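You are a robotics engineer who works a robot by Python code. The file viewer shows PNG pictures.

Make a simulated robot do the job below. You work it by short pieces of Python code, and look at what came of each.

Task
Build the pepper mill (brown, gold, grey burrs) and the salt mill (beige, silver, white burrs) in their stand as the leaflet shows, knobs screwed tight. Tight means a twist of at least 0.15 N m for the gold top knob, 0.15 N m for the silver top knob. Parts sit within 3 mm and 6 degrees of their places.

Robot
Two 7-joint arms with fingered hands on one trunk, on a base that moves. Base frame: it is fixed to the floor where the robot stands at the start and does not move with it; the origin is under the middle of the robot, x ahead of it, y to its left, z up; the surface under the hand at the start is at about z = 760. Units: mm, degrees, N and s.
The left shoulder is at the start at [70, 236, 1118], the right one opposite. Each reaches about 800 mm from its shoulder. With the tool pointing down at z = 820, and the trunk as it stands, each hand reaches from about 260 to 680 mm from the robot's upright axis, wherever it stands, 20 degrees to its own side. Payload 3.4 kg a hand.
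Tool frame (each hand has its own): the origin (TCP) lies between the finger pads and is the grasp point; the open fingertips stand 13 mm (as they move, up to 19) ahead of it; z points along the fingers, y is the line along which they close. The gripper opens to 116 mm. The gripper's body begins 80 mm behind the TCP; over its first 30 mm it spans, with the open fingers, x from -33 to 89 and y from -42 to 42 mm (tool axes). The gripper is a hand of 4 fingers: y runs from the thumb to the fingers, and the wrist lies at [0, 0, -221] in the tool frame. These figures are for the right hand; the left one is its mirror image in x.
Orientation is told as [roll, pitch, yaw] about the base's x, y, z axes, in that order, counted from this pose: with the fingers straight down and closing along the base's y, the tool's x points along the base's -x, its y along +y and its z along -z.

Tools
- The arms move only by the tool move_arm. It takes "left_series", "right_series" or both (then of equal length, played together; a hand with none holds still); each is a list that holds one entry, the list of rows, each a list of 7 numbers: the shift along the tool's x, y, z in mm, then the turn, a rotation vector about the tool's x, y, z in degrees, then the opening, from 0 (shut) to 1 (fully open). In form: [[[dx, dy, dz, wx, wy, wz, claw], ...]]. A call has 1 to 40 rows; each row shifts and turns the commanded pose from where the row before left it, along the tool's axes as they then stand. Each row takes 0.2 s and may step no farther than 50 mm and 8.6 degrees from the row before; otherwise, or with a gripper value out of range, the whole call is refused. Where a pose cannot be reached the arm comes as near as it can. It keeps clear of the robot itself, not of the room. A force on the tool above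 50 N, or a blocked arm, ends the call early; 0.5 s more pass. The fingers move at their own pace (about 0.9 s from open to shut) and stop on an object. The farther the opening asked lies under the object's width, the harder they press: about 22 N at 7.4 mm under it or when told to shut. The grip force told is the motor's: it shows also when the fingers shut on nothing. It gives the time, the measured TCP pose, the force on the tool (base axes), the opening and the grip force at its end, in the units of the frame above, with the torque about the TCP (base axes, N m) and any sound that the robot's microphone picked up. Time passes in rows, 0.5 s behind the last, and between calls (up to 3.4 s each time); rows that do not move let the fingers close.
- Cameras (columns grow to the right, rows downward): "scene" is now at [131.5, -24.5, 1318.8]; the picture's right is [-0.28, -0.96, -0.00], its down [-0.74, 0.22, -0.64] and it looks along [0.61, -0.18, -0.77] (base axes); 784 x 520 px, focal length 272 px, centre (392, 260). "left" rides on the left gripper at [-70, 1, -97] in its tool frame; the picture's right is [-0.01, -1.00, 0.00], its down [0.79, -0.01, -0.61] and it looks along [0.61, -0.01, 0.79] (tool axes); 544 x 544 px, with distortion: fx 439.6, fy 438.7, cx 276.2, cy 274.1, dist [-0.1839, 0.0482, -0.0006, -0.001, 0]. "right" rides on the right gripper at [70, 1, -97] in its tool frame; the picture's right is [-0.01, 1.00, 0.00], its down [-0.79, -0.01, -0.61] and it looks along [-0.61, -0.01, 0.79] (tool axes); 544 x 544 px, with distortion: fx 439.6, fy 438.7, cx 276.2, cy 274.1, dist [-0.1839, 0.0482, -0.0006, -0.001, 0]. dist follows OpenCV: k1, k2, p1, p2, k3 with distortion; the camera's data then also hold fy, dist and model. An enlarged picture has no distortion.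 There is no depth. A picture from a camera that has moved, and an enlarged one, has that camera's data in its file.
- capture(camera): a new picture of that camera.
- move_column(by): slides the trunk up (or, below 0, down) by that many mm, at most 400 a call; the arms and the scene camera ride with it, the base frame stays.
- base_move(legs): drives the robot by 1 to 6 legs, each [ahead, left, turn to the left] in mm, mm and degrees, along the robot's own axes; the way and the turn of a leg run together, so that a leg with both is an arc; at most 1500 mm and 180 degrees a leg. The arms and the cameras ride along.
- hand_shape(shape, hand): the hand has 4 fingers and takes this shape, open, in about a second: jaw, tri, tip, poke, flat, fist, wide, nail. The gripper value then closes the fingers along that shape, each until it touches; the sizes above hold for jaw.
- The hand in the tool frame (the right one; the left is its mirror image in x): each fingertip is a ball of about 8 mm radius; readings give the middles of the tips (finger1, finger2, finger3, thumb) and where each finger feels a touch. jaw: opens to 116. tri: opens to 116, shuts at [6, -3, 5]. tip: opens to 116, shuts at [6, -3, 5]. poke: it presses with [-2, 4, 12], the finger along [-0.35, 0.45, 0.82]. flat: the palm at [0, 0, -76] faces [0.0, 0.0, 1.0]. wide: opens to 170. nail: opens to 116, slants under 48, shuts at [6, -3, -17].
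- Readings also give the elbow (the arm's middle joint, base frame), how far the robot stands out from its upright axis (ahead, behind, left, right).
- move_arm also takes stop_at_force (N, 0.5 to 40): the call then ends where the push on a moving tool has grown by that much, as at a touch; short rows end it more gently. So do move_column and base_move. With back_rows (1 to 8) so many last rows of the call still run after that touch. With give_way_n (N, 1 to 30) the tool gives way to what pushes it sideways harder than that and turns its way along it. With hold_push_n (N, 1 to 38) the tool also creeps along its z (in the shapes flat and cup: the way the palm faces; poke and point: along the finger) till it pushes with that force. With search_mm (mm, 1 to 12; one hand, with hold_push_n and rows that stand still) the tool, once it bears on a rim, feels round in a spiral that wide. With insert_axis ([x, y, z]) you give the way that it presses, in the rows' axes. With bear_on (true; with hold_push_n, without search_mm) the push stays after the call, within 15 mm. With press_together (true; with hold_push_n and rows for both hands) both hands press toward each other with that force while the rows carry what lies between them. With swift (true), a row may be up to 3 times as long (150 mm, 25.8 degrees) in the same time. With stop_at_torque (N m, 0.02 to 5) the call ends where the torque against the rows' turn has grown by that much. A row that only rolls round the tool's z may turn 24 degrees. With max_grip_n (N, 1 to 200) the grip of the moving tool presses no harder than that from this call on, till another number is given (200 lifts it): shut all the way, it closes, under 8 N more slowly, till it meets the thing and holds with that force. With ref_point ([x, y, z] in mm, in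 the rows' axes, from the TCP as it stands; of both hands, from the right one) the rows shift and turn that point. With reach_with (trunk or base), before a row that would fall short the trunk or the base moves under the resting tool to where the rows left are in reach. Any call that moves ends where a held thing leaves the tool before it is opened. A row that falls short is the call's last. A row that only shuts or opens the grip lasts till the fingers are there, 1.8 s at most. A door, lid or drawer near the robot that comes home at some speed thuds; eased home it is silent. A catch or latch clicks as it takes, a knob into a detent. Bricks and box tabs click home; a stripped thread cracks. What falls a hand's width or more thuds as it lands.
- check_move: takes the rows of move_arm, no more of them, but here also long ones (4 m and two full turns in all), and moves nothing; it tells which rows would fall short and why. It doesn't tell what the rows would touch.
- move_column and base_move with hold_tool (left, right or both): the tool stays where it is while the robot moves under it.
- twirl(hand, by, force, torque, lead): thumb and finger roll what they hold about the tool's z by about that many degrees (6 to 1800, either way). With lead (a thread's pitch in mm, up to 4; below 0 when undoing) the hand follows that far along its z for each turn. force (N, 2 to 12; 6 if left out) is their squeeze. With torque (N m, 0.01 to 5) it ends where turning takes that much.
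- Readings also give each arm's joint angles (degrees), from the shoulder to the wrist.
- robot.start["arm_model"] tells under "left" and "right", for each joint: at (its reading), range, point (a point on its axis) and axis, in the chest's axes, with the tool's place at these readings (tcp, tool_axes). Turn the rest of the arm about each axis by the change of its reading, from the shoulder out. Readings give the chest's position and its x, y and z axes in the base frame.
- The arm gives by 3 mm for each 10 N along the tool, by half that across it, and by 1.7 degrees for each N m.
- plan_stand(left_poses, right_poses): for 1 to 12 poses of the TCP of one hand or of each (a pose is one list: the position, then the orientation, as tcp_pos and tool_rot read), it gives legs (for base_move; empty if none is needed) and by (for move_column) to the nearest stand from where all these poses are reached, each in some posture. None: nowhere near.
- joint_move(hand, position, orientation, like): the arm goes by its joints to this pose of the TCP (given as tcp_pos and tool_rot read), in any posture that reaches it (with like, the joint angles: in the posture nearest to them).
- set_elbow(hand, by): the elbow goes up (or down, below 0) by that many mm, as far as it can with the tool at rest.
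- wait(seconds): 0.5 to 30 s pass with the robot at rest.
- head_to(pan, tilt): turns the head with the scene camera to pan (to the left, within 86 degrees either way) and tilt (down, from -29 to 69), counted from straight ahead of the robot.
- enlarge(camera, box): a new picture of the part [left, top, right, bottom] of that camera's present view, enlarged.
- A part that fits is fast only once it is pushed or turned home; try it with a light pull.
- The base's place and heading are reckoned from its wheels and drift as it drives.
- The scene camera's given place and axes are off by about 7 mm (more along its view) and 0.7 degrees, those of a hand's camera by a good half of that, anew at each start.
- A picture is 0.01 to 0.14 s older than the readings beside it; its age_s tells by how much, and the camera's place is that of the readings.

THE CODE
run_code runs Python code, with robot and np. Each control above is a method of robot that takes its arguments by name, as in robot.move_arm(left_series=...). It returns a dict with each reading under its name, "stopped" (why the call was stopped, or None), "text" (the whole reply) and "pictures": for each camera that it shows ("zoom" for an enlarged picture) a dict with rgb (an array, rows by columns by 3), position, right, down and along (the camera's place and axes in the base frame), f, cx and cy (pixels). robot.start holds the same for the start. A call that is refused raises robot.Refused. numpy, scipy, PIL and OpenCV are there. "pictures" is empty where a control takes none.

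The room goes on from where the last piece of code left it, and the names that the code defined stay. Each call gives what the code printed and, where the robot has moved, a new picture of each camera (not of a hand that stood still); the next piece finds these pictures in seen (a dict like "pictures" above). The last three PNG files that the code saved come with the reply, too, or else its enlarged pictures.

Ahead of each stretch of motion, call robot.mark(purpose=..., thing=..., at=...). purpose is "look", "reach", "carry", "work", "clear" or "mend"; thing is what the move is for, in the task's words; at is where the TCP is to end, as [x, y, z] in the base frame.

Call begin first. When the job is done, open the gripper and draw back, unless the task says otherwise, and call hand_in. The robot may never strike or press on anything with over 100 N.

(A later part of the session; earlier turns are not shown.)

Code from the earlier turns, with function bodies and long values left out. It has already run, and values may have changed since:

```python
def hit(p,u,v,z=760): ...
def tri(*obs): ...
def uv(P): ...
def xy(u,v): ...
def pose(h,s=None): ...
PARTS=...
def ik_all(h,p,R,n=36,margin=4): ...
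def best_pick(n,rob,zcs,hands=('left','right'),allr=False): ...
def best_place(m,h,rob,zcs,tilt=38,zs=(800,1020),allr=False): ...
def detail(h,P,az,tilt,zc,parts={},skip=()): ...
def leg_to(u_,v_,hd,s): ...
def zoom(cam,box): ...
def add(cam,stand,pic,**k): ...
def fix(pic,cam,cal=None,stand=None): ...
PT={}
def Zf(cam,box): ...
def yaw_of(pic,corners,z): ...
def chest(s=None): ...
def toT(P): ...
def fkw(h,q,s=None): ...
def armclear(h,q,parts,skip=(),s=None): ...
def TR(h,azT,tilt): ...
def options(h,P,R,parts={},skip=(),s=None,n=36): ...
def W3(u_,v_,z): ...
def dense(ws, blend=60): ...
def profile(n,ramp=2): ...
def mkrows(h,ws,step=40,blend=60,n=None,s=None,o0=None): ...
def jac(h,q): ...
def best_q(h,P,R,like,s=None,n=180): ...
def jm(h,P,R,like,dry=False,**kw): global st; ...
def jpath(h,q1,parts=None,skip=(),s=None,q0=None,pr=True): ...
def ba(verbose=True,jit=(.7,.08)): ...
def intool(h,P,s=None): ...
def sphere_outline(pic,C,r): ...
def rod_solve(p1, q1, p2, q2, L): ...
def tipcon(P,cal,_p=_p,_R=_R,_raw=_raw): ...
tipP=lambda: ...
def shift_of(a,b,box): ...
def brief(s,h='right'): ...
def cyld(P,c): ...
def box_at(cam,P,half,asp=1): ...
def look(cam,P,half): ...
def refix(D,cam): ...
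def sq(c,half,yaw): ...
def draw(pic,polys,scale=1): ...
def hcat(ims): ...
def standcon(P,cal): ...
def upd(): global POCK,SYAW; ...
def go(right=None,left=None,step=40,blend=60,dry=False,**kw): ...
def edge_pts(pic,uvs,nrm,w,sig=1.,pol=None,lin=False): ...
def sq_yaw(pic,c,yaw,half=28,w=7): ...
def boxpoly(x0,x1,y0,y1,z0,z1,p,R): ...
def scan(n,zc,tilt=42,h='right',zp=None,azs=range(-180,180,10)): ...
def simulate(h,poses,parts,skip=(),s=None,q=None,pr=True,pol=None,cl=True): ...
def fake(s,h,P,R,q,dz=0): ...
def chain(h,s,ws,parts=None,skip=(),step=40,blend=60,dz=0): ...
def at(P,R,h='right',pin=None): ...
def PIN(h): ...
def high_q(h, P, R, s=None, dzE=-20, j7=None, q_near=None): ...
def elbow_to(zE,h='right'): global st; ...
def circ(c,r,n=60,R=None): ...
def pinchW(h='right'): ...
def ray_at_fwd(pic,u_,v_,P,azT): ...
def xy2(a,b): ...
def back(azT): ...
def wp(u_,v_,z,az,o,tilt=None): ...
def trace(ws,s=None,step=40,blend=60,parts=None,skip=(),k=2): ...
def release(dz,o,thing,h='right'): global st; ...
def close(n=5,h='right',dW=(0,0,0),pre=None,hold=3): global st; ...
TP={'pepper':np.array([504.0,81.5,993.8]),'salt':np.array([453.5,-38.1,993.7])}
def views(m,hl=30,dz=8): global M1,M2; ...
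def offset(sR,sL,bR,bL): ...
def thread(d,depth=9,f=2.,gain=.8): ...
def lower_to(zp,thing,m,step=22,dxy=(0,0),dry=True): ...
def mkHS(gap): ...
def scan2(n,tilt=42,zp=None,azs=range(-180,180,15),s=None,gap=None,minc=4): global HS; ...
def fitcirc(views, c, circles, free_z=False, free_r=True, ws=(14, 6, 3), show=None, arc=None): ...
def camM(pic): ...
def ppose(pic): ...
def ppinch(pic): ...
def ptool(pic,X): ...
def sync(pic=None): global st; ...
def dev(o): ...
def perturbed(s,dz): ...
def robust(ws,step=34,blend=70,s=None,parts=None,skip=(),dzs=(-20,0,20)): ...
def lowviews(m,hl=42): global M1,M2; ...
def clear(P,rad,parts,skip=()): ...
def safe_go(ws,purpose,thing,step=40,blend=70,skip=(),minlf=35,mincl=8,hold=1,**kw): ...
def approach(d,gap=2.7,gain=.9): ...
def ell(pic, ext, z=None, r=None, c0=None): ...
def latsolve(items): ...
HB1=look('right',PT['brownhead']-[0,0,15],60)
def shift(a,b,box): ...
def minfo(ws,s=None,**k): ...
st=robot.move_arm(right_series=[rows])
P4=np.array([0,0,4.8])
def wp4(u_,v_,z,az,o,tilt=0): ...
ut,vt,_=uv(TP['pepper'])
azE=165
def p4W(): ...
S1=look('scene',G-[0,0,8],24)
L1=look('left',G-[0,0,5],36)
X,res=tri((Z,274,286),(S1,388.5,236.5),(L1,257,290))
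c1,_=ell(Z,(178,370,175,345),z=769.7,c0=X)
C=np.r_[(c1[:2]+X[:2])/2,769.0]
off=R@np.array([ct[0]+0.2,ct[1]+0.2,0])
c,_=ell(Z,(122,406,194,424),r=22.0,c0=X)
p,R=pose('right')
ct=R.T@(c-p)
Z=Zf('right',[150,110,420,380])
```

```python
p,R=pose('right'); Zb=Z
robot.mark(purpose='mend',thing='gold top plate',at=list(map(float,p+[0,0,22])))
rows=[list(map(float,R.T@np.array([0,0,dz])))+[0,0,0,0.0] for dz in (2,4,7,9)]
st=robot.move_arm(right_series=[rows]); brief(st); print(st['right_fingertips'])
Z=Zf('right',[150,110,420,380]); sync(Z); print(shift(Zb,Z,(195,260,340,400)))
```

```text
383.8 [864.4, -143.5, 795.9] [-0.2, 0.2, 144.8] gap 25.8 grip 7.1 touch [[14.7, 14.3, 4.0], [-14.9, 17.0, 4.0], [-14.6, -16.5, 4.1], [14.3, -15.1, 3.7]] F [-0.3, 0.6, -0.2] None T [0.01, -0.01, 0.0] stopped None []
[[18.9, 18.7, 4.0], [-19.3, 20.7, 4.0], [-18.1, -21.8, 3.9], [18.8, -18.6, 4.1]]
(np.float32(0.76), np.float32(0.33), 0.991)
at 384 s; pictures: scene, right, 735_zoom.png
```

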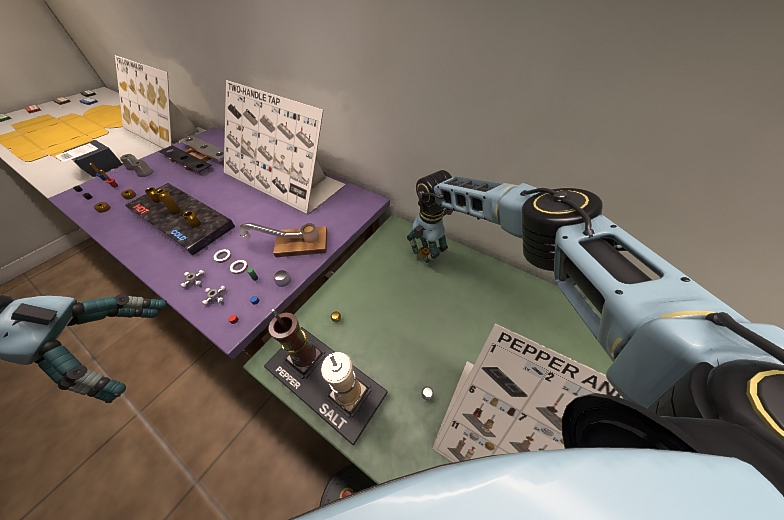

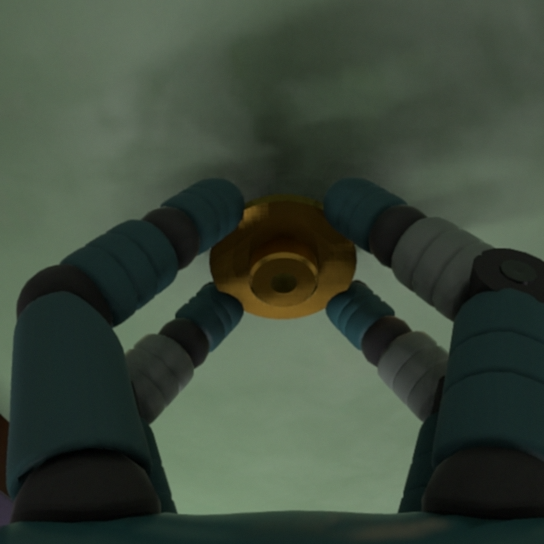

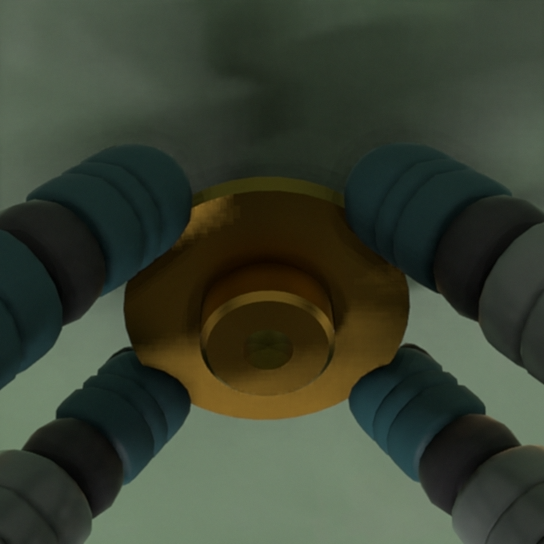

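```python
c,_=ell(Z,(124,410,191,420),r=22.0,c0=p4W()); p,R=pose('right'); PIN4=R.T@(c-p); print(PIN4)
PARTS.pop('goldtop',None)
def wph(u_,v_,z,az,o,pin,tilt=0):
    R=TR('right',az,tilt); return (at(W3(u_,v_,z),R,pin=pin),R,o)
ws=[wp4(400,-175,825,178,0),wp4(280,-145,900,198,0),wp4(190,-122,1020,216,0),wph(ut,vt,1014,222,0,PIN4)]
trace(ws,step=27,blend=70)
safe_go(ws,'carry','gold top plate',step=27,blend=70); brief(st)
M1=Zf('right',[130,40,430,340]); sync(M1); M2=look('left',TP['pepper']+[0,0,12],42); print(p4W(),TP['pepper'])
```

```text
centre [ 865.1 -143.4  789.1] uv [ 511.8 -201.3  789.1] r 22.0 res [ 0.6 -0.6 -0.7  0.9]
[-1.17 -0.34  5.56]
    [  77.   25. -103.   42.  -84.   68.   -9.] [ 368. -449. 1128.] 56 wall 74
    [  80.   28. -105.   56.  -87.   68.   -3.] [ 377. -461. 1141.] 83 leaflet 83
    [  82.   29. -106.   68.  -89.   69.    2.] [ 380. -463. 1153.] 92 leaflet 92
    [  85.   28. -106.   76.  -90.   72.    4.] [ 380. -458. 1165.] 98 leaflet 98
    [  88.   26. -105.   82.  -89.   74.    5.] [ 375. -447. 1178.] 105 leaflet 105
    [  91.   23. -103.   85.  -88.   77.    4.] [ 368. -434. 1192.] 112 leaflet 112
    [  94.   20. -101.   87.  -86.   81.    3.] [ 359. -421. 1208.] 90 pepbody 120
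    [ 98.  16. -97.  87. -82.  85.   0.] [ 347. -408. 1226.] 68 pepbody 129
    [100.  11. -94.  86. -80.  88.  -2.] [ 331. -392. 1240.] 47 pepshaft 137
    [101.   5. -93.  85. -79.  89.  -0.] [ 309. -373. 1245.] 18 pepshaft 140
    [101.   0. -93.  85. -79.  88.   1.] [ 290. -358. 1245.] 27 pepshaft 142
right 22 rows; min clear 18 pepshaft row 18 leaflet 74 maxerr 0.2 end q [101.  -1. -93.  84. -79.  88.   2.] elbow [ 287. -356. 1245.] min mg 22
right tcp [ 505.8   80.8 1021.1] err [-0.71  0.88  1.54] [ 0.19  0.07 -0.3 ] gap 25.5 grip 6.9 F [-0.1, 0.2, 0.0] 
   q [100.6, -0.4, -92.1, 85.0, -79.3, 88.4, 2.4] elbow [600.4, -215.6, 1244.1] tips [[18.9, 18.7, 4.0], [-19.3, 20.7, 4.0], [-18.9, -20.1, 4.0], [18.5, -18.6, 4.1]]
stopped None ["right joints allow a turn about the tool's z of: [190.0, -170.0]"] chest [206.5, -193.4, 1195.0]
389.3 [505.8, 80.8, 1021.1] [-0.2, 0.0, -158.6] gap 25.5 grip 6.9 touch [[14.9, 13.5, 3.5], [-13.5, 16.8, 3.8], [-14.8, -16.1, 4.1], [14.2, -15.1, 3.8]] F [-0.1, 0.2, 0.0] None T [0.02, 0.02, 0.02] stopped None []
[ 503.94   79.4  1015.53] [505.3  79.8 993.3]
at 389 s; pictures: scene, right, 739_zoom.png, 741_zoom.png
```

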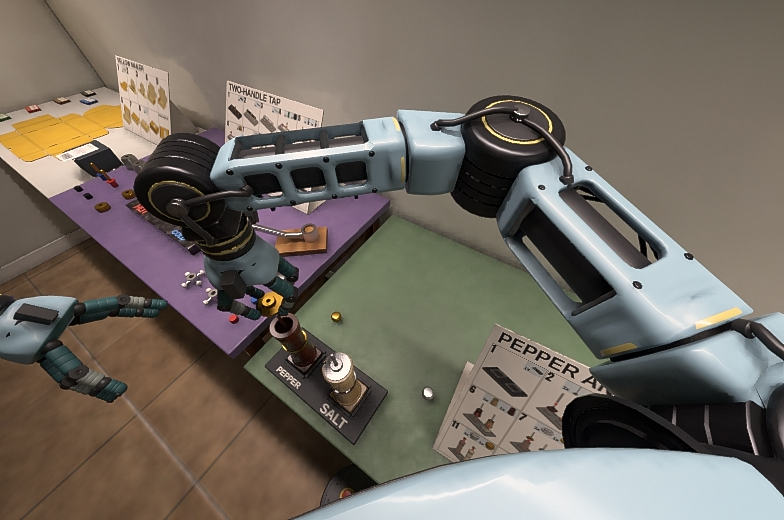

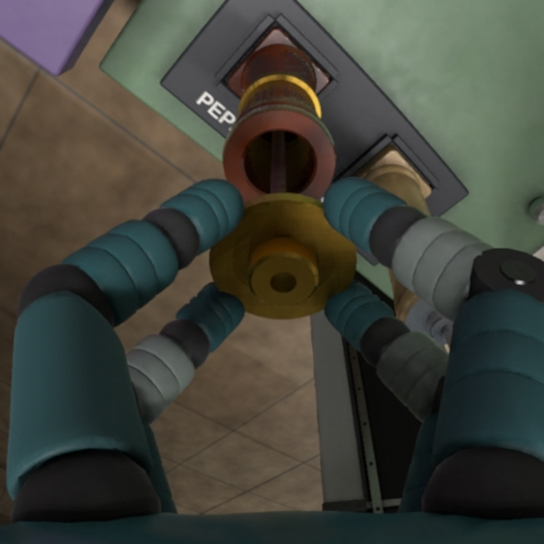

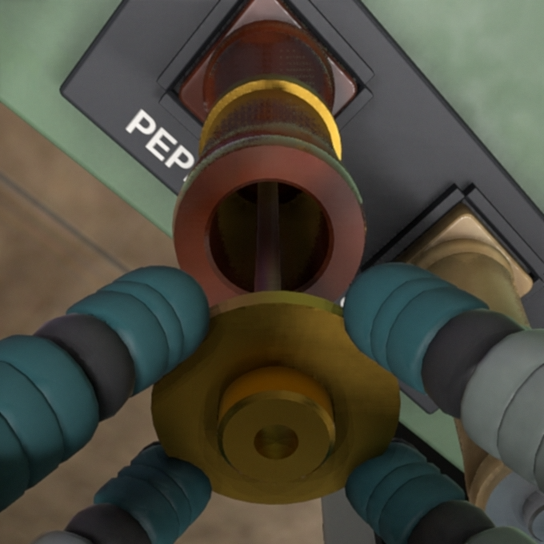

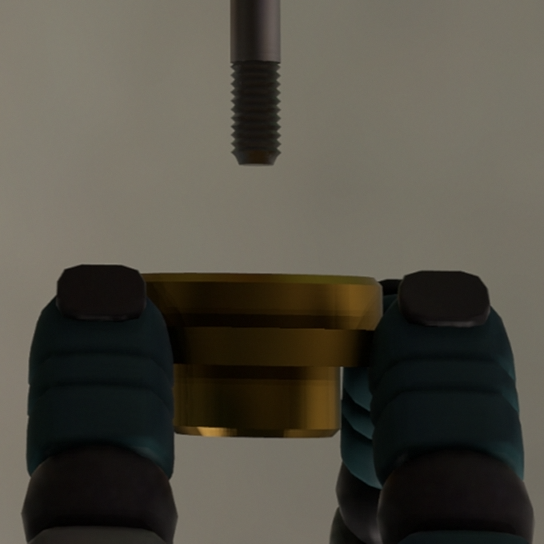

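```python
Pm=TP['pepper']
d2=latsolve([(M1,(269,288),Pm,(276,441),Pm),(M2,(256,164),Pm,(254.5,275),Pm)]); print(d2)
approach(np.r_[d2,-12.6])
M1=Zf('right',[185,110,385,310]); sync(M1); M2=look('left',TP['pepper']+[0,0,8],42); print(p4W())
```

```text
n [ 0.38 -0.93] e -1.1
n [0.91 0.41] e 0.21
[-0.26  1.09]
right tcp [ 504.8   80.5 1013. ] err [1.09 0.13 2.57] [ 0.01 -0.02  0.06] gap 25.5 grip 7.2 F [-0.3, 0.1, -0.5] 
   q [99.9, -0.6, -92.9, 84.9, -80.0, 87.5, 2.4] elbow [600.0, -209.5, 1242.4] tips [[18.9, 18.7, 4.0], [-19.3, 20.7, 4.0], [-18.9, -20.1, 4.0], [18.5, -18.6, 4.1]]
stopped None ["right joints allow a turn about the tool's z of: [190.0, -170.0]"] chest [206.5, -193.4, 1195.0]
[ 504.15   80.94 1007.6 ]
at 391 s; pictures: scene, right, 744_zoom.png, 746_zoom.png
```

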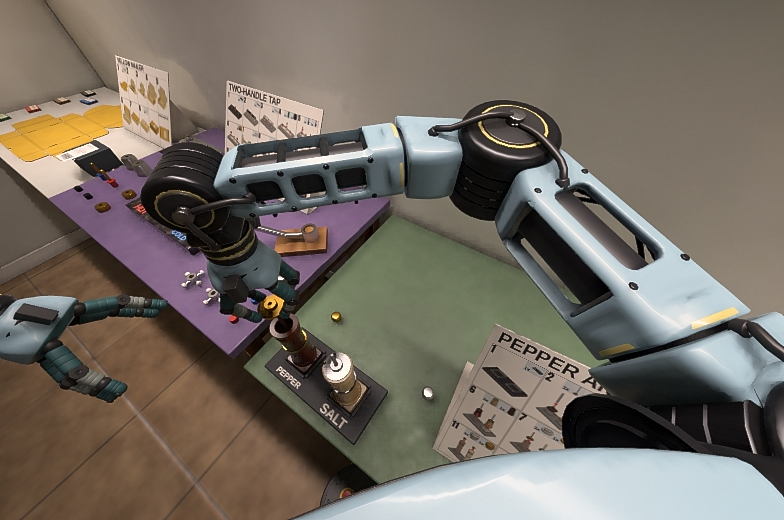

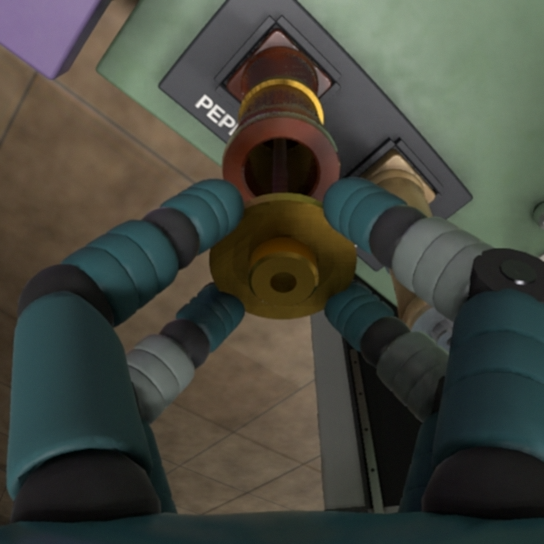

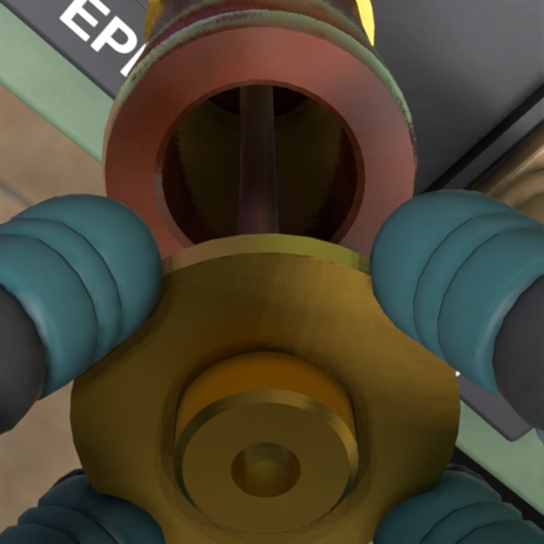

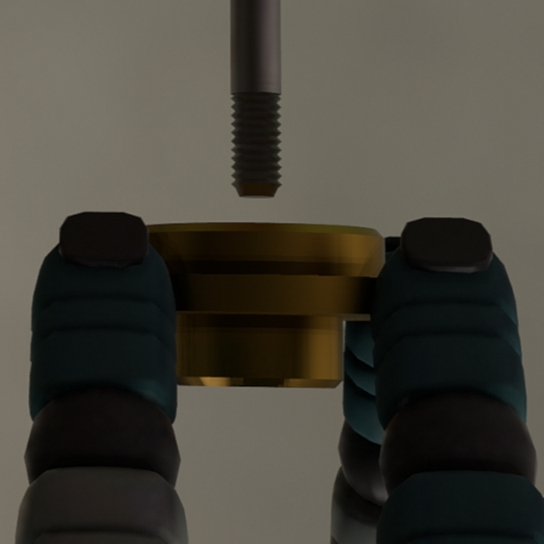

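```python
d2=latsolve([(M1,(258.5,230),Pm,(266,469),Pm),(M2,(257,196),Pm,(257,227),Pm)]); print(d2)
thread(np.r_[d2,-3.6],depth=20,f=1.8)
M1=Zf('right',[185,110,385,310]); sync(M1); M2=look('left',TP['pepper']+[0,0,-5],42); print(p4W())
```

```text
n [ 0.4  -0.92] e -0.56
n [0.91 0.41] e 0.01
[-0.22  0.52]
right tcp [505.2  81.1 988.2] err [ 1.22 -0.25 -0.6 ] [ 0.07 -0.06  0.1 ] gap 25.5 grip 6.9 F [0.1, -0.1, -0.4] 
   q [97.7, -0.7, -95.0, 85.3, -82.0, 85.2, 2.7] elbow [606.1, -212.2, 1227.4] tips [[18.9, 18.7, 4.0], [-19.3, 20.7, 4.0], [-18.9, -20.1, 4.0], [18.5, -18.6, 4.1]]
stopped None ["right joints allow a turn about the tool's z of: [170.0, -170.0]"] chest [206.5, -193.5, 1195.0]
393.1 [505.2, 81.1, 988.2] [-0.1, 0.0, -158.6] gap 25.5 grip 6.9 touch [[14.8, 14.0, 4.1], [-14.0, 17.0, 3.7], [-14.4, -15.9, 4.1], [13.5, -14.5, 4.1]] F [0.1, -0.1, -0.4] None T [-0.02, 0.02, -0.02] stopped None []
[503.13  80.45 983.68]
at 393 s; pictures: scene, right, 749_zoom.png, 751_zoom.png
```

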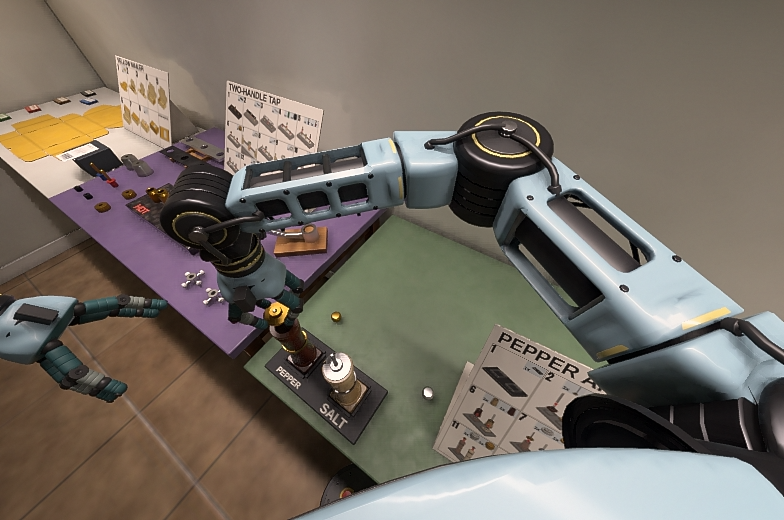

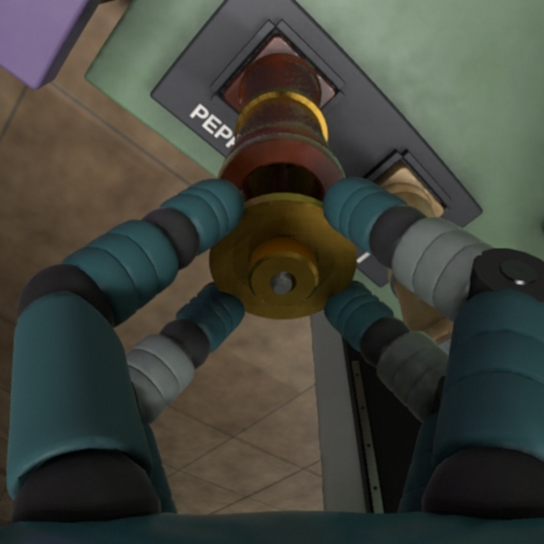

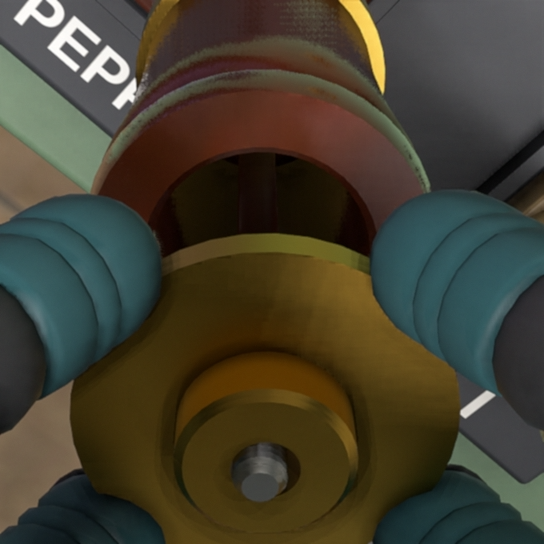

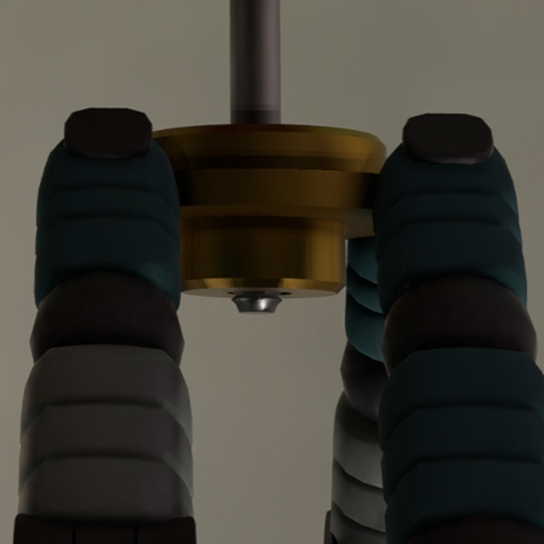

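```python
p,R=pose('right'); z0=p4W()[2]; dd=np.array([-0.2,0.5,0])
robot.mark(purpose='carry',thing='gold top plate',at=list(map(float,p+[0,0,948.5-z0])))
go(right=[(p+dd+[0,0,956-z0],R,0),(p+dd+[0,0,948.3-z0],R,0)],step=5,blend=0.5,stop_at_force=1.8); brief(st)
M1=Zf('right',[185,110,385,310]); sync(M1); M2=look('left',np.r_[TP['pepper'][:2],945],46); print(p4W())
```

```text
right tcp [505.3  81.8 953.5] err [2.36 0.86 0.4 ] [-0.01 -0.05  0.04] gap 25.5 grip 6.9 F [0.0, -0.7, 0.4] 
   q [94.7, -1.2, -97.9, 85.0, -84.6, 82.1, 2.9] elbow [602.2, -210.0, 1215.8] tips [[18.9, 18.7, 4.0], [-19.3, 20.7, 4.0], [-18.9, -20.1, 4.0], [18.5, -18.6, 4.1]]
stopped stopped in row 10 (right hand): the force on the tool changed by as much as was asked; the commanded pose now lies on the row's line, as far along as the tool got ["right joints allow a turn about the tool's z of: [170.0, -170.0]", "stopped in row 10 (right hand): the force on the tool changed by as much as was asked; the commanded pose now lies on the row's line, as far along as the tool got"] chest [206.5, -193.5, 1195.0]
395.9 [505.3, 81.8, 953.5] [-0.1, -0.1, -158.6] gap 25.5 grip 6.9 touch [[15.3, 13.6, 4.1], [-14.9, 17.0, 4.9], [-15.5, -15.8, 4.5], [14.3, -15.1, 3.5]] F [0.0, -0.7, 0.4] None T [-0.04, 0.04, 0.0] stopped stopped in row 10 (right hand): the force on the tool changed by as much as was asked; the commanded pose now lies on the row's line, as far along as the tool got ["stopped in row 10 (right hand): the force on the tool changed by as much as was asked; the commanded pose now lies on the row's line, as far along as the tool got"]
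[504.72  81.03 949.45]
at 396 s; pictures: scene, right, 754_zoom.png, 756_zoom.png
```

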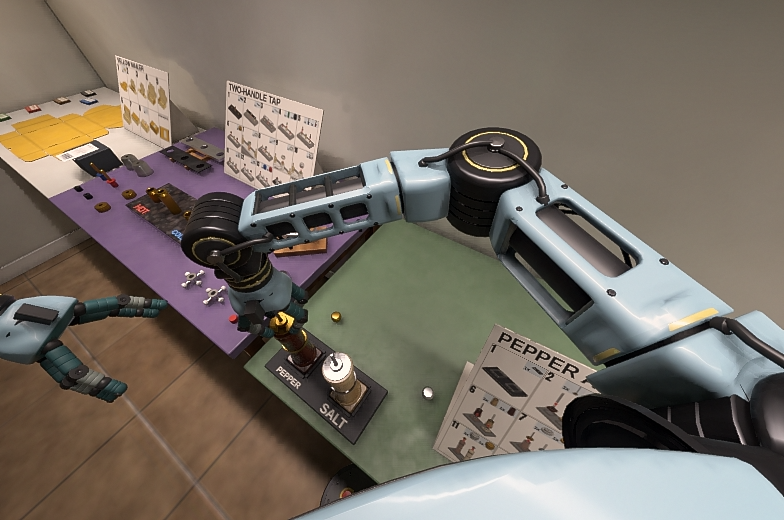

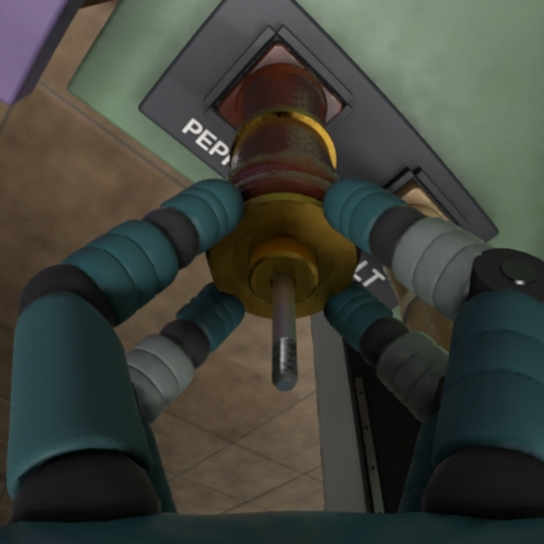

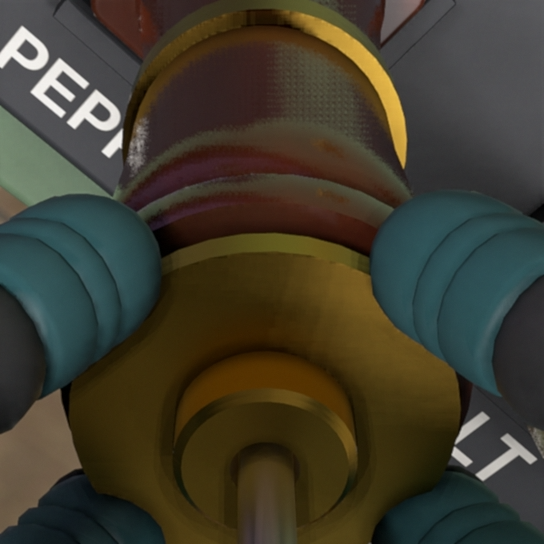

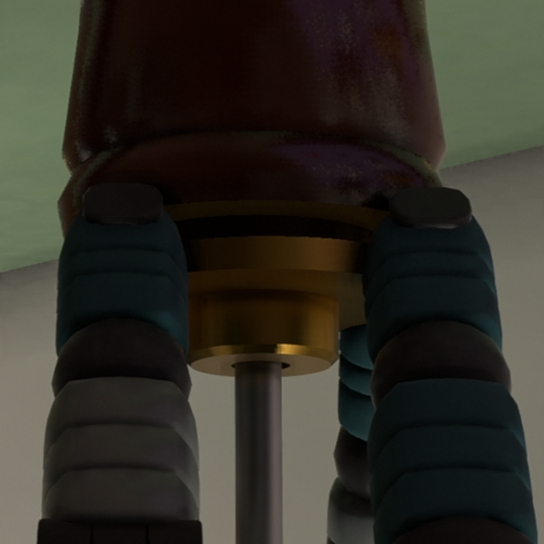

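```python
release(0,.46,'gold top plate')
M2=look('left',np.r_[TP['pepper'][:2],945],46)
PARTS['pepbody']=(95,-116,25,186)
P0=p4W(); u0,v0,_=uv(P0)
Gh=PT['brownhead'].copy(); print(uv(Gh), uv(hit(HB1,258,369,798.2)),uv(hit(HB1,258,369,800)))
ug,vg,_=uv(Gh)
for azE in (200,230):
    ws=[wp4(u0,v0,1015,222,.5),wp4(200,-150,1020,218,.6),wp4(340,-300,940,210,.7),wp4(410,-480,880,azE,.72),wp4(ug+8,vg+50,845,azE,.72),wp4(ug,vg,818,azE,.72)]
    print(azE); r=chain('right',st,ws,skip=('pepbody',),blend=40); trace(ws,skip=('pepbody',),blend=40,k=3)
    r2=chain('right',r,[wp4(ug,vg,781,azE,.66)],skip=('brownhead','brownhead2'))
```

```text
397.1 [505.4, 81.9, 953.5] [-0.2, 0.0, -158.6] gap 53.6 grip 0.1 touch None F [-0.1, -0.7, 0.3] [0.02, 0.18, 0.21] T [-0.02, 0.0, 0.0] stopped None []
[ 381.61 -778.34  798.23] [ 381.78 -776.2   798.2 ] [ 385.12 -773.68  800.  ]
200
right 26 rows; min clear 16 pepshaft row 3 leaflet 30 maxerr 0.2 end q [  80.  143. -118.  117.  -99.   56.  -86.] elbow [ 142. -854. 1217.] min mg 4
    [ 95.  -1. -97.  85. -84.  83.   2.] [ 286. -352. 1218.] 26 pepshaft 130
    [101.   7. -93.  89. -79.  89.   0.] [ 314. -379. 1245.] 16 pepshaft 141
    [100.  28. -95. 102. -82.  88.  -3.] [ 375. -455. 1236.] 95 pepshaft 133
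    [  97.   49. -100.  115.  -88.   84.   -7.] [ 406. -551. 1216.] 121 leaflet 121
    [  95.   71. -105.  124.  -94.   81.  -15.] [ 398. -655. 1199.] 79 leaflet 79
    [  92.   93. -109.  128. -101.   77.  -26.] [ 349. -751. 1188.] 98 leaflet 98
    [  88.  117. -111.  132. -105.   73.  -44.] [ 260. -823. 1190.] 82 leaflet 82
    [  83.  136. -112.  128. -103.   66.  -67.] [ 172. -852. 1206.] 53 brownhead 56
    [  81.  143. -118.  118. -100.   57.  -85.] [ 141. -854. 1215.] 17 brownhead 32
right 1 rows; min clear 7 leaflet row 0 leaflet 7 maxerr 0.0 end q [  83.  138. -126.  112. -102.   51.  -84.] elbow [ 161. -853. 1204.] min mg 9
230
right 26 rows; min clear 16 pepshaft row 3 leaflet 30 maxerr 0.2 end q [  80.  143. -118.  117.  -99.   56. -116.] elbow [ 142. -854. 1217.] min mg 4
    [ 95.  -1. -97.  85. -84.  83.   2.] [ 286. -352. 1218.] 26 pepshaft 130
    [101.   7. -93.  89. -79.  89.   0.] [ 314. -379. 1245.] 16 pepshaft 141
    [100.  28. -95. 102. -82.  88.  -3.] [ 375. -455. 1236.] 95 pepshaft 133
    [  97.   49. -100.  115.  -88.   84.   -7.] [ 406. -551. 1216.] 121 leaflet 121
    [  95.   71. -105.  124.  -94.   81.  -24.] [ 398. -655. 1199.] 79 leaflet 79
    [  92.   93. -109.  128. -101.   77.  -52.] [ 349. -751. 1188.] 107 leaflet 107
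    [  88.  117. -111.  132. -105.   73.  -74.] [ 260. -823. 1190.] 82 leaflet 82
    [  83.  136. -112.  128. -103.   66.  -97.] [ 172. -852. 1206.] 56 leaflet 56
    [  81.  143. -118.  118. -100.   58. -115.] [ 141. -854. 1215.] 18 brownhead 32
right 1 rows; min clear 7 leaflet row 0 leaflet 7 maxerr 0.0 end q [  83.  138. -126.  112. -102.   51. -114.] elbow [ 161. -853. 1204.] min mg 9
at 397 s; pictures: scene, right, 760_zoom.png
```

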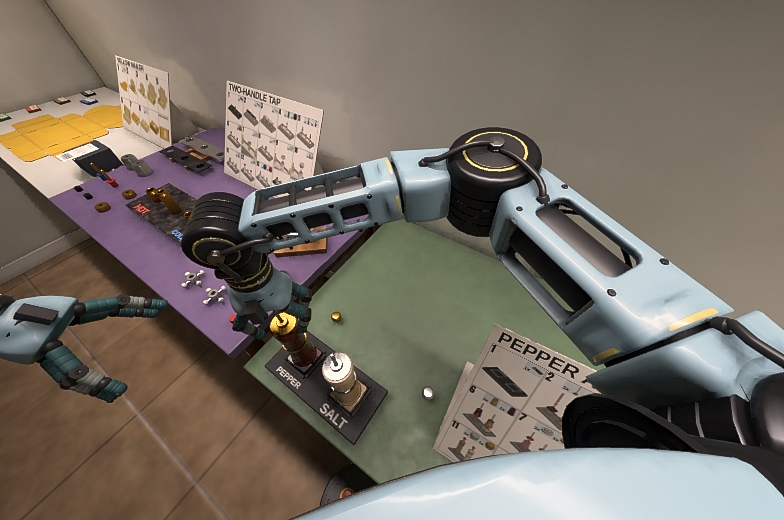

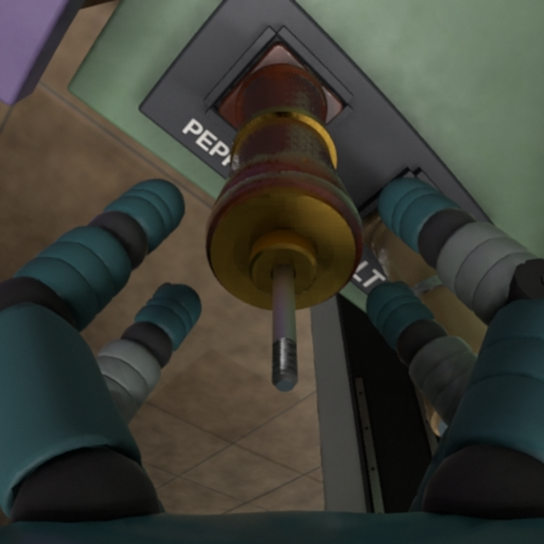

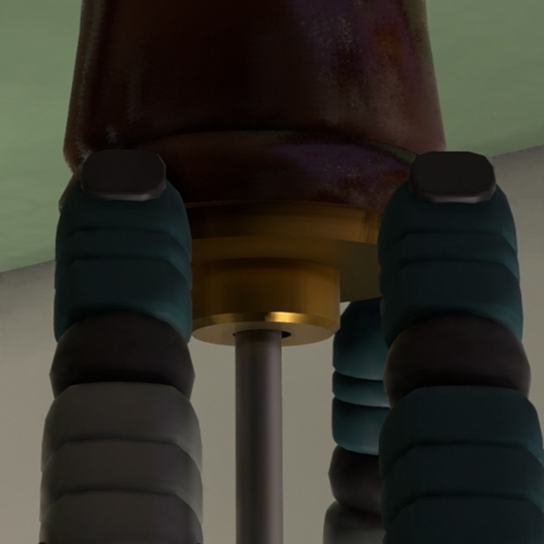

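```python
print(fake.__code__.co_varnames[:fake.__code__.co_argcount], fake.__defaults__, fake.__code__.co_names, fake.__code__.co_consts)
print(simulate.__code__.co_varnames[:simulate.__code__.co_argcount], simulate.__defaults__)
print([k for k in st.keys()])
print(st['chest'] if 'chest' in st else None)
```

```text
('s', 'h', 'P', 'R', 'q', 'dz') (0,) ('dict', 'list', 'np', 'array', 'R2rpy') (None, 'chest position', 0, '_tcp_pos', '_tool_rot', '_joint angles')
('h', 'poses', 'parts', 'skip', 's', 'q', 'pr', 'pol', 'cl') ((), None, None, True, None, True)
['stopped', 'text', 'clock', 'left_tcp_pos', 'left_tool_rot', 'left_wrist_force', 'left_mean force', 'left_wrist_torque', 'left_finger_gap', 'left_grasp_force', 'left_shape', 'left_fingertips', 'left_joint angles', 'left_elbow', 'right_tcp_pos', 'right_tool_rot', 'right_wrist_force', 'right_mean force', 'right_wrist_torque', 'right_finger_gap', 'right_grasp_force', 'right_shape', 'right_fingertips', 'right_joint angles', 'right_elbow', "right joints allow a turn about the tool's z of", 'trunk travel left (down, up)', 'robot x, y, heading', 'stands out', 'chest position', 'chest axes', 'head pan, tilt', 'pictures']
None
at 397 s; pictures: none, as the robot has not moved
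```

```python
print(st['right_shape'],st['trunk travel left (down, up)'],st['left_joint angles'])
p,R=pose('right'); ut,vt,_=uv(TP['pepper']); us,vs,_=uv(TP['salt']); ue,ve,_=uv(PT['beigehead'])
for dz in (100,140):
    print('--- dz',dz)
    s2=fake(st,'right',p+[0,0,dz],R,st['right_joint angles'],dz)
    azE=205
    ws=[wp4(200,-150,1020,218,.6),wp4(345,-300,940,210,.7),wp4(415,-480,880,azE,.72),wp4(ug+10,vg+50,845,azE,.72),wp4(ug,vg,818,azE,.72)]
    r=chain('right',s2,ws,skip=('pepbody',))
    r2=chain('right',r,[wp4(ug,vg,781,azE,.66)],skip=('brownhead','brownhead2'))
    r3=chain('right',r2,[wp4(ug+5,vg+20,830,azE,0),wp4(420,-480,870,azE,0),wp4(340,-280,950,210,0),wp4(190,-135,1040,220,0),wp4(ut,vt,1028,222,0)],skip=('brownhead','brownhead2'),step=34)
    r4=chain('right',r3,[wp4(ut,vt,967,222,0)],skip=('brownhead','brownhead2','pepshaft','pepbody'))
    r5=chain('right',r4,[wp4(ut,vt,1020,222,.7),wp4(200,-150,1025,218,.7),wp4(345,-300,940,210,.7),wp4(430,-480,880,azE,.72),wp4(ue,ve+50,845,azE,.72),wp4(ue,ve,818,azE,.72)],skip=('brownhead','brownhead2','pepshaft','pepbody'))
    r6=chain('right',r5,[wp4(ue,ve,781,azE,.66)],skip=('beigehead','beigehead2','brownhead','brownhead2'))
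```

```text
tip [-702.0, 238.0] [81.0, 84.0, -86.9, 100.2, -51.8, 82.2, 0.1]
--- dz 100
right 26 rows; min clear 17 brownhead row 24 leaflet 54 maxerr 0.3 end q [  75.  121. -137.  103.  -97.   31.  -83.] elbow [ 238. -834. 1307.] min mg 10
right 1 rows; min clear 27 beigehead2 row 0 leaflet 48 maxerr 10.9 end q [  80.  112. -147.   96.  -94.   23.  -81.] elbow [ 270. -818. 1288.] min mg 0
right 29 rows; min clear 31 pepshaft row 26 leaflet 46 maxerr 0.1 end q [ 91.  -1. -98.  85. -88.  82.   2.] elbow [ 287. -352. 1295.] min mg 3
right 2 rows; min clear 61 saltbody row 1 leaflet 194 maxerr 0.0 end q [  85.   -2. -103.   81.  -93.   76.    2.] elbow [ 280. -349. 1266.] min mg 21
right 27 rows; min clear 17 beigehead row 25 leaflet 86 maxerr 0.2 end q [  91.  111. -145.   72.  -67.   40. -116.] elbow [ 278. -812. 1271.] min mg 2
right 1 rows; min clear 21 wall row 0 leaflet 141 maxerr 120.8 end q [  98.  106. -147.   67.  -57.   34. -121.] elbow [ 299. -797. 1264.] min mg 0
--- dz 140
right 27 rows; min clear 17 brownhead row 25 leaflet 65 maxerr 0.1 end q [  67.  105. -142.   95.  -87.   15.  -81.] elbow [ 298. -800. 1337.] min mg 5
right 1 rows; min clear 30 beigehead2 row 0 leaflet 66 maxerr 36.9 end q [  63.   91. -147.   88.  -52.    4. -105.] elbow [ 339. -760. 1310.] min mg 0
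right 29 rows; min clear 31 pepshaft row 26 leaflet 59 maxerr 0.2 end q [  79.   -1.  -93.   83. -101.   86.    1.] elbow [ 284. -356. 1282.] min mg 6
right 2 rows; min clear 61 saltbody row 1 leaflet 189 maxerr 0.0 end q [  73.   -2.  -98.   78. -105.   80.   -0.] elbow [ 274. -358. 1254.] min mg 21
right 27 rows; min clear 17 beigehead row 25 leaflet 86 maxerr 1.4 end q [  60.   88. -146.   63.   -8.   27. -147.] elbow [ 346. -751. 1303.] min mg 0
right 1 rows; min clear 84 wall row 0 leaflet 126 maxerr 0.0 end q [  41.   76. -142.   52.   19.   29. -162.] elbow [ 356. -722. 1259.] min mg 5
at 397 s; pictures: none, as the robot has not moved
```

```python
for tl,azE,dz in ((10,190,0),(15,190,0),(20,190,0),(15,170,0),(10,190,40),(0,190,50)):
    print('--- tilt',tl,azE,dz)
    s2=fake(st,'right',p+[0,0,dz],R,st['right_joint angles'],dz)
    ws=[wp4(u0,v0,1015,222,.5),wp4(200,-150,1020,215,.6,tl/3),wp4(345,-300,940,200,.7,tl),wp4(420,-480,880,azE,.72,tl),wp4(ug+15,vg+50,845,azE,.72,tl),wp4(ug,vg,818,azE,.72,tl)]
    r=chain('right',s2,ws,skip=('pepbody',),blend=40)
    r2=chain('right',r,[wp4(ug,vg,780,azE,.66,tl)],skip=('brownhead','brownhead2'))
```

```text
--- tilt 10 190 0
right 26 rows; min clear 16 pepshaft row 3 leaflet 47 maxerr 0.1 end q [  81.  135. -117.  110.  -93.   66.  -77.] elbow [ 181. -850. 1212.] min mg 12
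right 1 rows; min clear 32 beigehead2 row 0 leaflet 33 maxerr 0.0 end q [  83.  130. -125.  106.  -94.   60.  -76.] elbow [ 200. -847. 1199.] min mg 17
--- tilt 15 190 0
right 26 rows; min clear 15 brownhead row 24 leaflet 59 maxerr 0.1 end q [  79.  130. -117.  106.  -89.   69.  -77.] elbow [ 203. -845. 1213.] min mg 17
right 1 rows; min clear 28 beigehead2 row 0 leaflet 42 maxerr 0.0 end q [  82.  125. -124.  102.  -89.   63.  -77.] elbow [ 222. -840. 1200.] min mg 22
--- tilt 20 190 0
right 26 rows; min clear 14 brownhead row 24 leaflet 68 maxerr 0.1 end q [  77.  125. -116.  102.  -84.   72.  -78.] elbow [ 226. -838. 1215.] min mg 22
right 1 rows; min clear 25 beigehead2 row 0 leaflet 55 maxerr 0.0 end q [  79.  120. -124.   97.  -84.   66.  -78.] elbow [ 246. -830. 1202.] min mg 23
--- tilt 15 170 0
right 26 rows; min clear 14 brownhead row 24 leaflet 56 maxerr 0.1 end q [  80.  131. -117.  103.  -83.   68.  -64.] elbow [ 196. -847. 1212.] min mg 16
right 1 rows; min clear 38 leaflet row 0 leaflet 38 maxerr 0.0 end q [  83.  127. -125.   99.  -83.   62.  -64.] elbow [ 215. -842. 1198.] min mg 20
--- tilt 10 190 40
right 25 rows; min clear 16 brownhead row 23 leaflet 63 maxerr 0.1 end q [  79.  128. -124.  105.  -91.   57.  -76.] elbow [ 210. -844. 1249.] min mg 19
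right 1 rows; min clear 32 beigehead2 row 0 leaflet 49 maxerr 0.1 end q [  83.  122. -133.  100.  -91.   51.  -75.] elbow [ 232. -837. 1233.] min mg 14
--- tilt 0 190 50
right 25 rows; min clear 15 pepshaft row 2 leaflet 42 maxerr 0.2 end q [  79.  134. -128.  111. -100.   45.  -73.] elbow [ 180. -850. 1262.] min mg 13
right 1 rows; min clear 26 leaflet row 0 leaflet 26 maxerr 0.0 end q [  83.  128. -136.  105. -102.   40.  -71.] elbow [ 202. -846. 1244.] min mg 11
at 397 s; pictures: none, as the robot has not moved
```

```python
for tl,azE in ((0,210),(0,240),(8,210)):
    print('--- tilt',tl,azE)
    ws=[wp4(u0,v0,1015,222,.5),wp4(200,-150,1020,218,.6,tl/3),wp4(350,-300,940,212,.7,tl),wp4(450,-500,880,azE,.72,tl),wp4(ue,ve+60,845,azE,.72,tl),wp4(ue,ve,818,azE,.72,tl)]
    r=chain('right',st,ws,skip=('pepbody',),blend=40)
    r2=chain('right',r,[wp4(ue,ve,780,azE,.66,tl)],skip=('beigehead','beigehead2'))
    r3=chain('right',r2,[wp4(ue,ve+25,825,azE,0,tl),wp4(450,-500,860,azE,0,tl),wp4(350,-310,945,215,0,tl),wp4(190,-250,1040,222,0,tl),wp4(us,vs,1026,229,0,tl)],skip=('beigehead','beigehead2'),step=34)
    r4=chain('right',r3,[wp4(us,vs,966,229,0,tl)],skip=('saltshaft','saltbody'))
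```

```text
--- tilt 0 210
right 28 rows; min clear 16 pepshaft row 3 leaflet 58 maxerr 0.1 end q [  92.  129. -118.   87.  -89.   64. -113.] elbow [ 206. -844. 1179.] min mg 18
right 1 rows; min clear 32 brownhead2 row 0 leaflet 41 maxerr 0.0 end q [  96.  126. -126.   82.  -89.   58. -114.] elbow [ 220. -839. 1166.] min mg 21
right 29 rows; min clear 30 saltshaft row 26 leaflet 46 maxerr 0.2 end q [106.  17. -91. 120. -75.  85.  12.] elbow [ 342. -417. 1269.] min mg 18
right 2 rows; min clear 64 pepbody row 1 leaflet 138 maxerr 0.0 end q [101.  16. -99. 121. -84.  80.  14.] elbow [ 343. -409. 1243.] min mg 23
--- tilt 0 240
right 28 rows; min clear 16 pepshaft row 3 leaflet 58 maxerr 0.2 end q [  92.  129. -118.   87.  -89.   64. -143.] elbow [ 206. -844. 1179.] min mg 18
right 1 rows; min clear 35 brownhead2 row 0 leaflet 41 maxerr 0.0 end q [  96.  126. -126.   82.  -89.   58. -144.] elbow [ 220. -839. 1166.] min mg 21
right 29 rows; min clear 30 saltshaft row 26 leaflet 46 maxerr 0.2 end q [106.  17. -91. 120. -75.  85.  12.] elbow [ 342. -417. 1269.] min mg 18
right 2 rows; min clear 64 pepbody row 1 leaflet 138 maxerr 0.0 end q [101.  16. -99. 121. -84.  80.  14.] elbow [ 343. -409. 1243.] min mg 23
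--- tilt 8 210
right 28 rows; min clear 16 pepshaft row 3 leaflet 74 maxerr 0.1 end q [  88.  122. -118.   82.  -88.   68. -111.] elbow [ 239. -833. 1187.] min mg 22
right 1 rows; min clear 34 brownhead2 row 0 leaflet 62 maxerr 0.2 end q [  92.  118. -128.   77.  -85.   62. -111.] elbow [ 255. -825. 1176.] min mg 19
right 29 rows; min clear 32 saltshaft row 26 leaflet 65 maxerr 0.1 end q [103.  17. -91. 114. -69.  87.   6.] elbow [ 346. -417. 1257.] min mg 22
right 2 rows; min clear 63 pepbody row 1 leaflet 133 maxerr 0.0 end q [ 98.  17. -98. 115. -77.  81.   7.] elbow [ 347. -411. 1231.] min mg 29
at 397 s; pictures: none, as the robot has not moved
```

```python
tl,azE=0,215
ws=[wp4(u0,v0,1017,222,.5),wp4(200,-150,1022,220,.6),wp4(350,-300,940,217,.7),wp4(455,-500,880,azE,.72),wp4(ue,ve+60,850,azE,.72),wp4(ue,ve,822,azE,.72)]
safe_go(ws,'reach','beige head',skip=('pepbody',),blend=40); brief(st)
print(armclear('right',np.array(st['right_joint angles'])))
Z=Zf('right',[110,40,450,380]); sync(Z); print(p4W(),uv(p4W()))
```

```text
right 28 rows; min clear 17 pepshaft row 3 leaflet 59 maxerr 0.1 end q [  91.  129. -117.   87.  -89.   64. -118.] elbow [ 205. -845. 1180.] min mg 17
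right tcp [ 618.7 -732.1  826.2] err [ 4.99 -0.43 -0.6 ] [-0.1  -0.03  0.6 ] gap 81.9 grip 0.0 F [0.4, 0.2, -0.7] 
   q [91.0, 129.1, -116.6, 87.6, -89.6, 64.1, -117.8] elbow [360.3, -641.0, 1181.6] tips [[19.4, 48.7, 4.2], [-18.8, 49.4, 5.3], [-18.3, -48.9, 4.8], [19.4, -48.9, 5.0]]
stopped None ["right joints allow a turn about the tool's z of: [290.0, -50.0]"] chest [206.0, -198.0, 1197.1]
403.9 [618.7, -732.1, 826.2] [0.1, 0.0, -164.7] gap 81.9 grip 0.0 touch None F [0.4, 0.2, -0.7] None T [0.0, 0.03, 0.01] stopped None []
Traceback (most recent call last):
  File "code228", line 4, in <module>
    print(armclear('right',np.array(st['right_joint angles'])))
          ~~~~~~~~^^^^^^^^^^^^^^^^^^^^^^^^^^^^^^^^^^^^^^^^^^^^
TypeError: armclear() missing 1 required positional argument: 'parts'
at 404 s; pictures: scene, right
```

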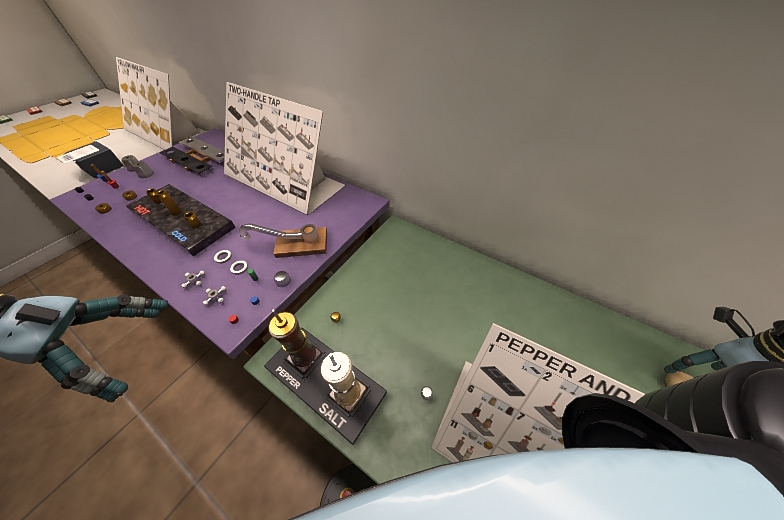

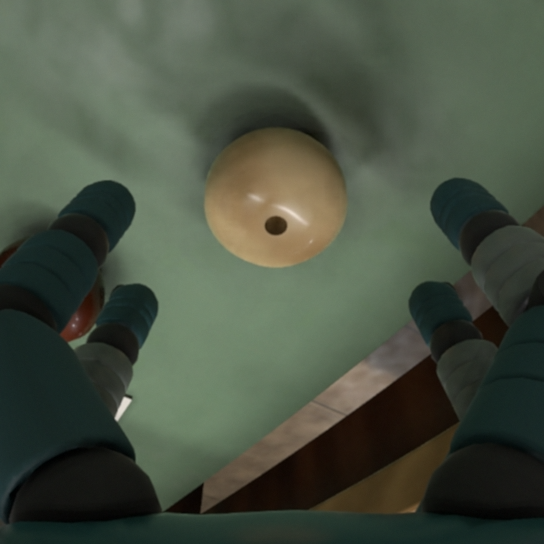

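```python
Z=Zf('right',[150,80,410,340]); sync(Z); print(p4W(),uv(p4W()))
xyb=hit(HB1,258,369,798.5)[:2]
for u_,v_ in ((62,207),(64,283),(458,215),(452,295),(100,340),(130,80)):
    P=ray_at_fwd(HB1,u_,v_,np.r_[xyb,780],222); print(np.round(P,1), round(np.linalg.norm(P[:2]-xyb),1))
r2=chain('right',st,[wp4(ue,ve,780,azE,.66,tl)],skip=('beigehead','beigehead2'))
```

```text
[ 616.59 -731.41  822.04] [ 482.67 -839.07  822.04]
[ 534.2 -611.5  773.7] 27.7
[ 534.6 -612.4  785.4] 26.7
[ 554.5 -662.4  775.7] 27.1
[ 554.1 -661.5  787.9] 26.1
[ 536.5 -617.4  794. ] 21.4
[ 537.3 -619.4  753.5] 19.2
right 2 rows; min clear 31 brownhead2 row 1 leaflet 43 maxerr 0.0 end q [  95.  126. -126.   83.  -89.   58. -118.] elbow [ 221. -843. 1167.] min mg 20
at 404 s; pictures: 765_zoom.png
```

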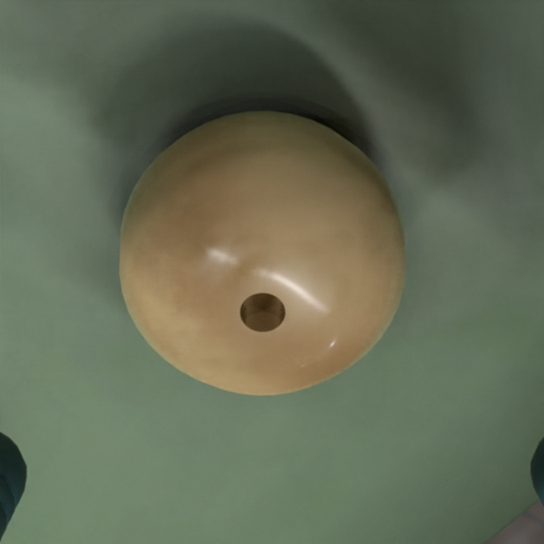

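```python
for z in (797,798.3,800): print(np.round(hit(Z,262.5,312,z),1))
c,_=ell(Z,(119,406,None,None),z=780,r=27.4,c0=PT['beigehead']) if False else (None,None)
print(PT['beigehead'])
X=hit(Z,262.5,312,798.5)
C=np.r_[X[:2],778.5]; R=TR('right',azE,0)
robot.mark(purpose='reach',thing='beige head',at=list(map(float,at(C,R,pin=P4))))
go(right=[(at(C+[0,0,22],R,pin=P4),R,.66),(at(C,R,pin=P4),R,.54)],step=12,blend=5,hold=1); brief(st)
Z=Zf('right',[130,110,440,420]); sync(Z); print(p4W()-C)
```

```text
[ 614.4 -729.4  797. ]
[ 615.2 -729.2  798.3]
[ 616.2 -729.   800. ]
[ 613.71 -731.67  798.2 ]
right tcp [ 617.3 -729.3  783.8] err [ 2.02 -0.09  0.5 ] [0.26 0.17 0.1 ] gap 62.3 grip 0.0 F [0.2, -0.1, -0.9] 
   q [95.0, 125.8, -125.6, 83.0, -88.7, 58.5, -118.2] elbow [373.6, -644.2, 1163.8] tips [[18.9, 39.2, 3.5], [-19.0, 39.5, 4.5], [-18.2, -39.0, 5.2], [18.9, -39.6, 4.6]]
stopped None ["right joints allow a turn about the tool's z of: [290.0, -50.0]"] chest [206.5, -196.9, 1193.1]
405.6 [617.3, -729.3, 783.8] [-0.3, -0.1, -165.2] gap 62.3 grip 0.0 touch None F [0.2, -0.1, -0.9] None T [-0.02, -0.03, -0.01] stopped None []
[0.95 0.11 1.39]
at 406 s; pictures: scene, right, 767_zoom.png
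```

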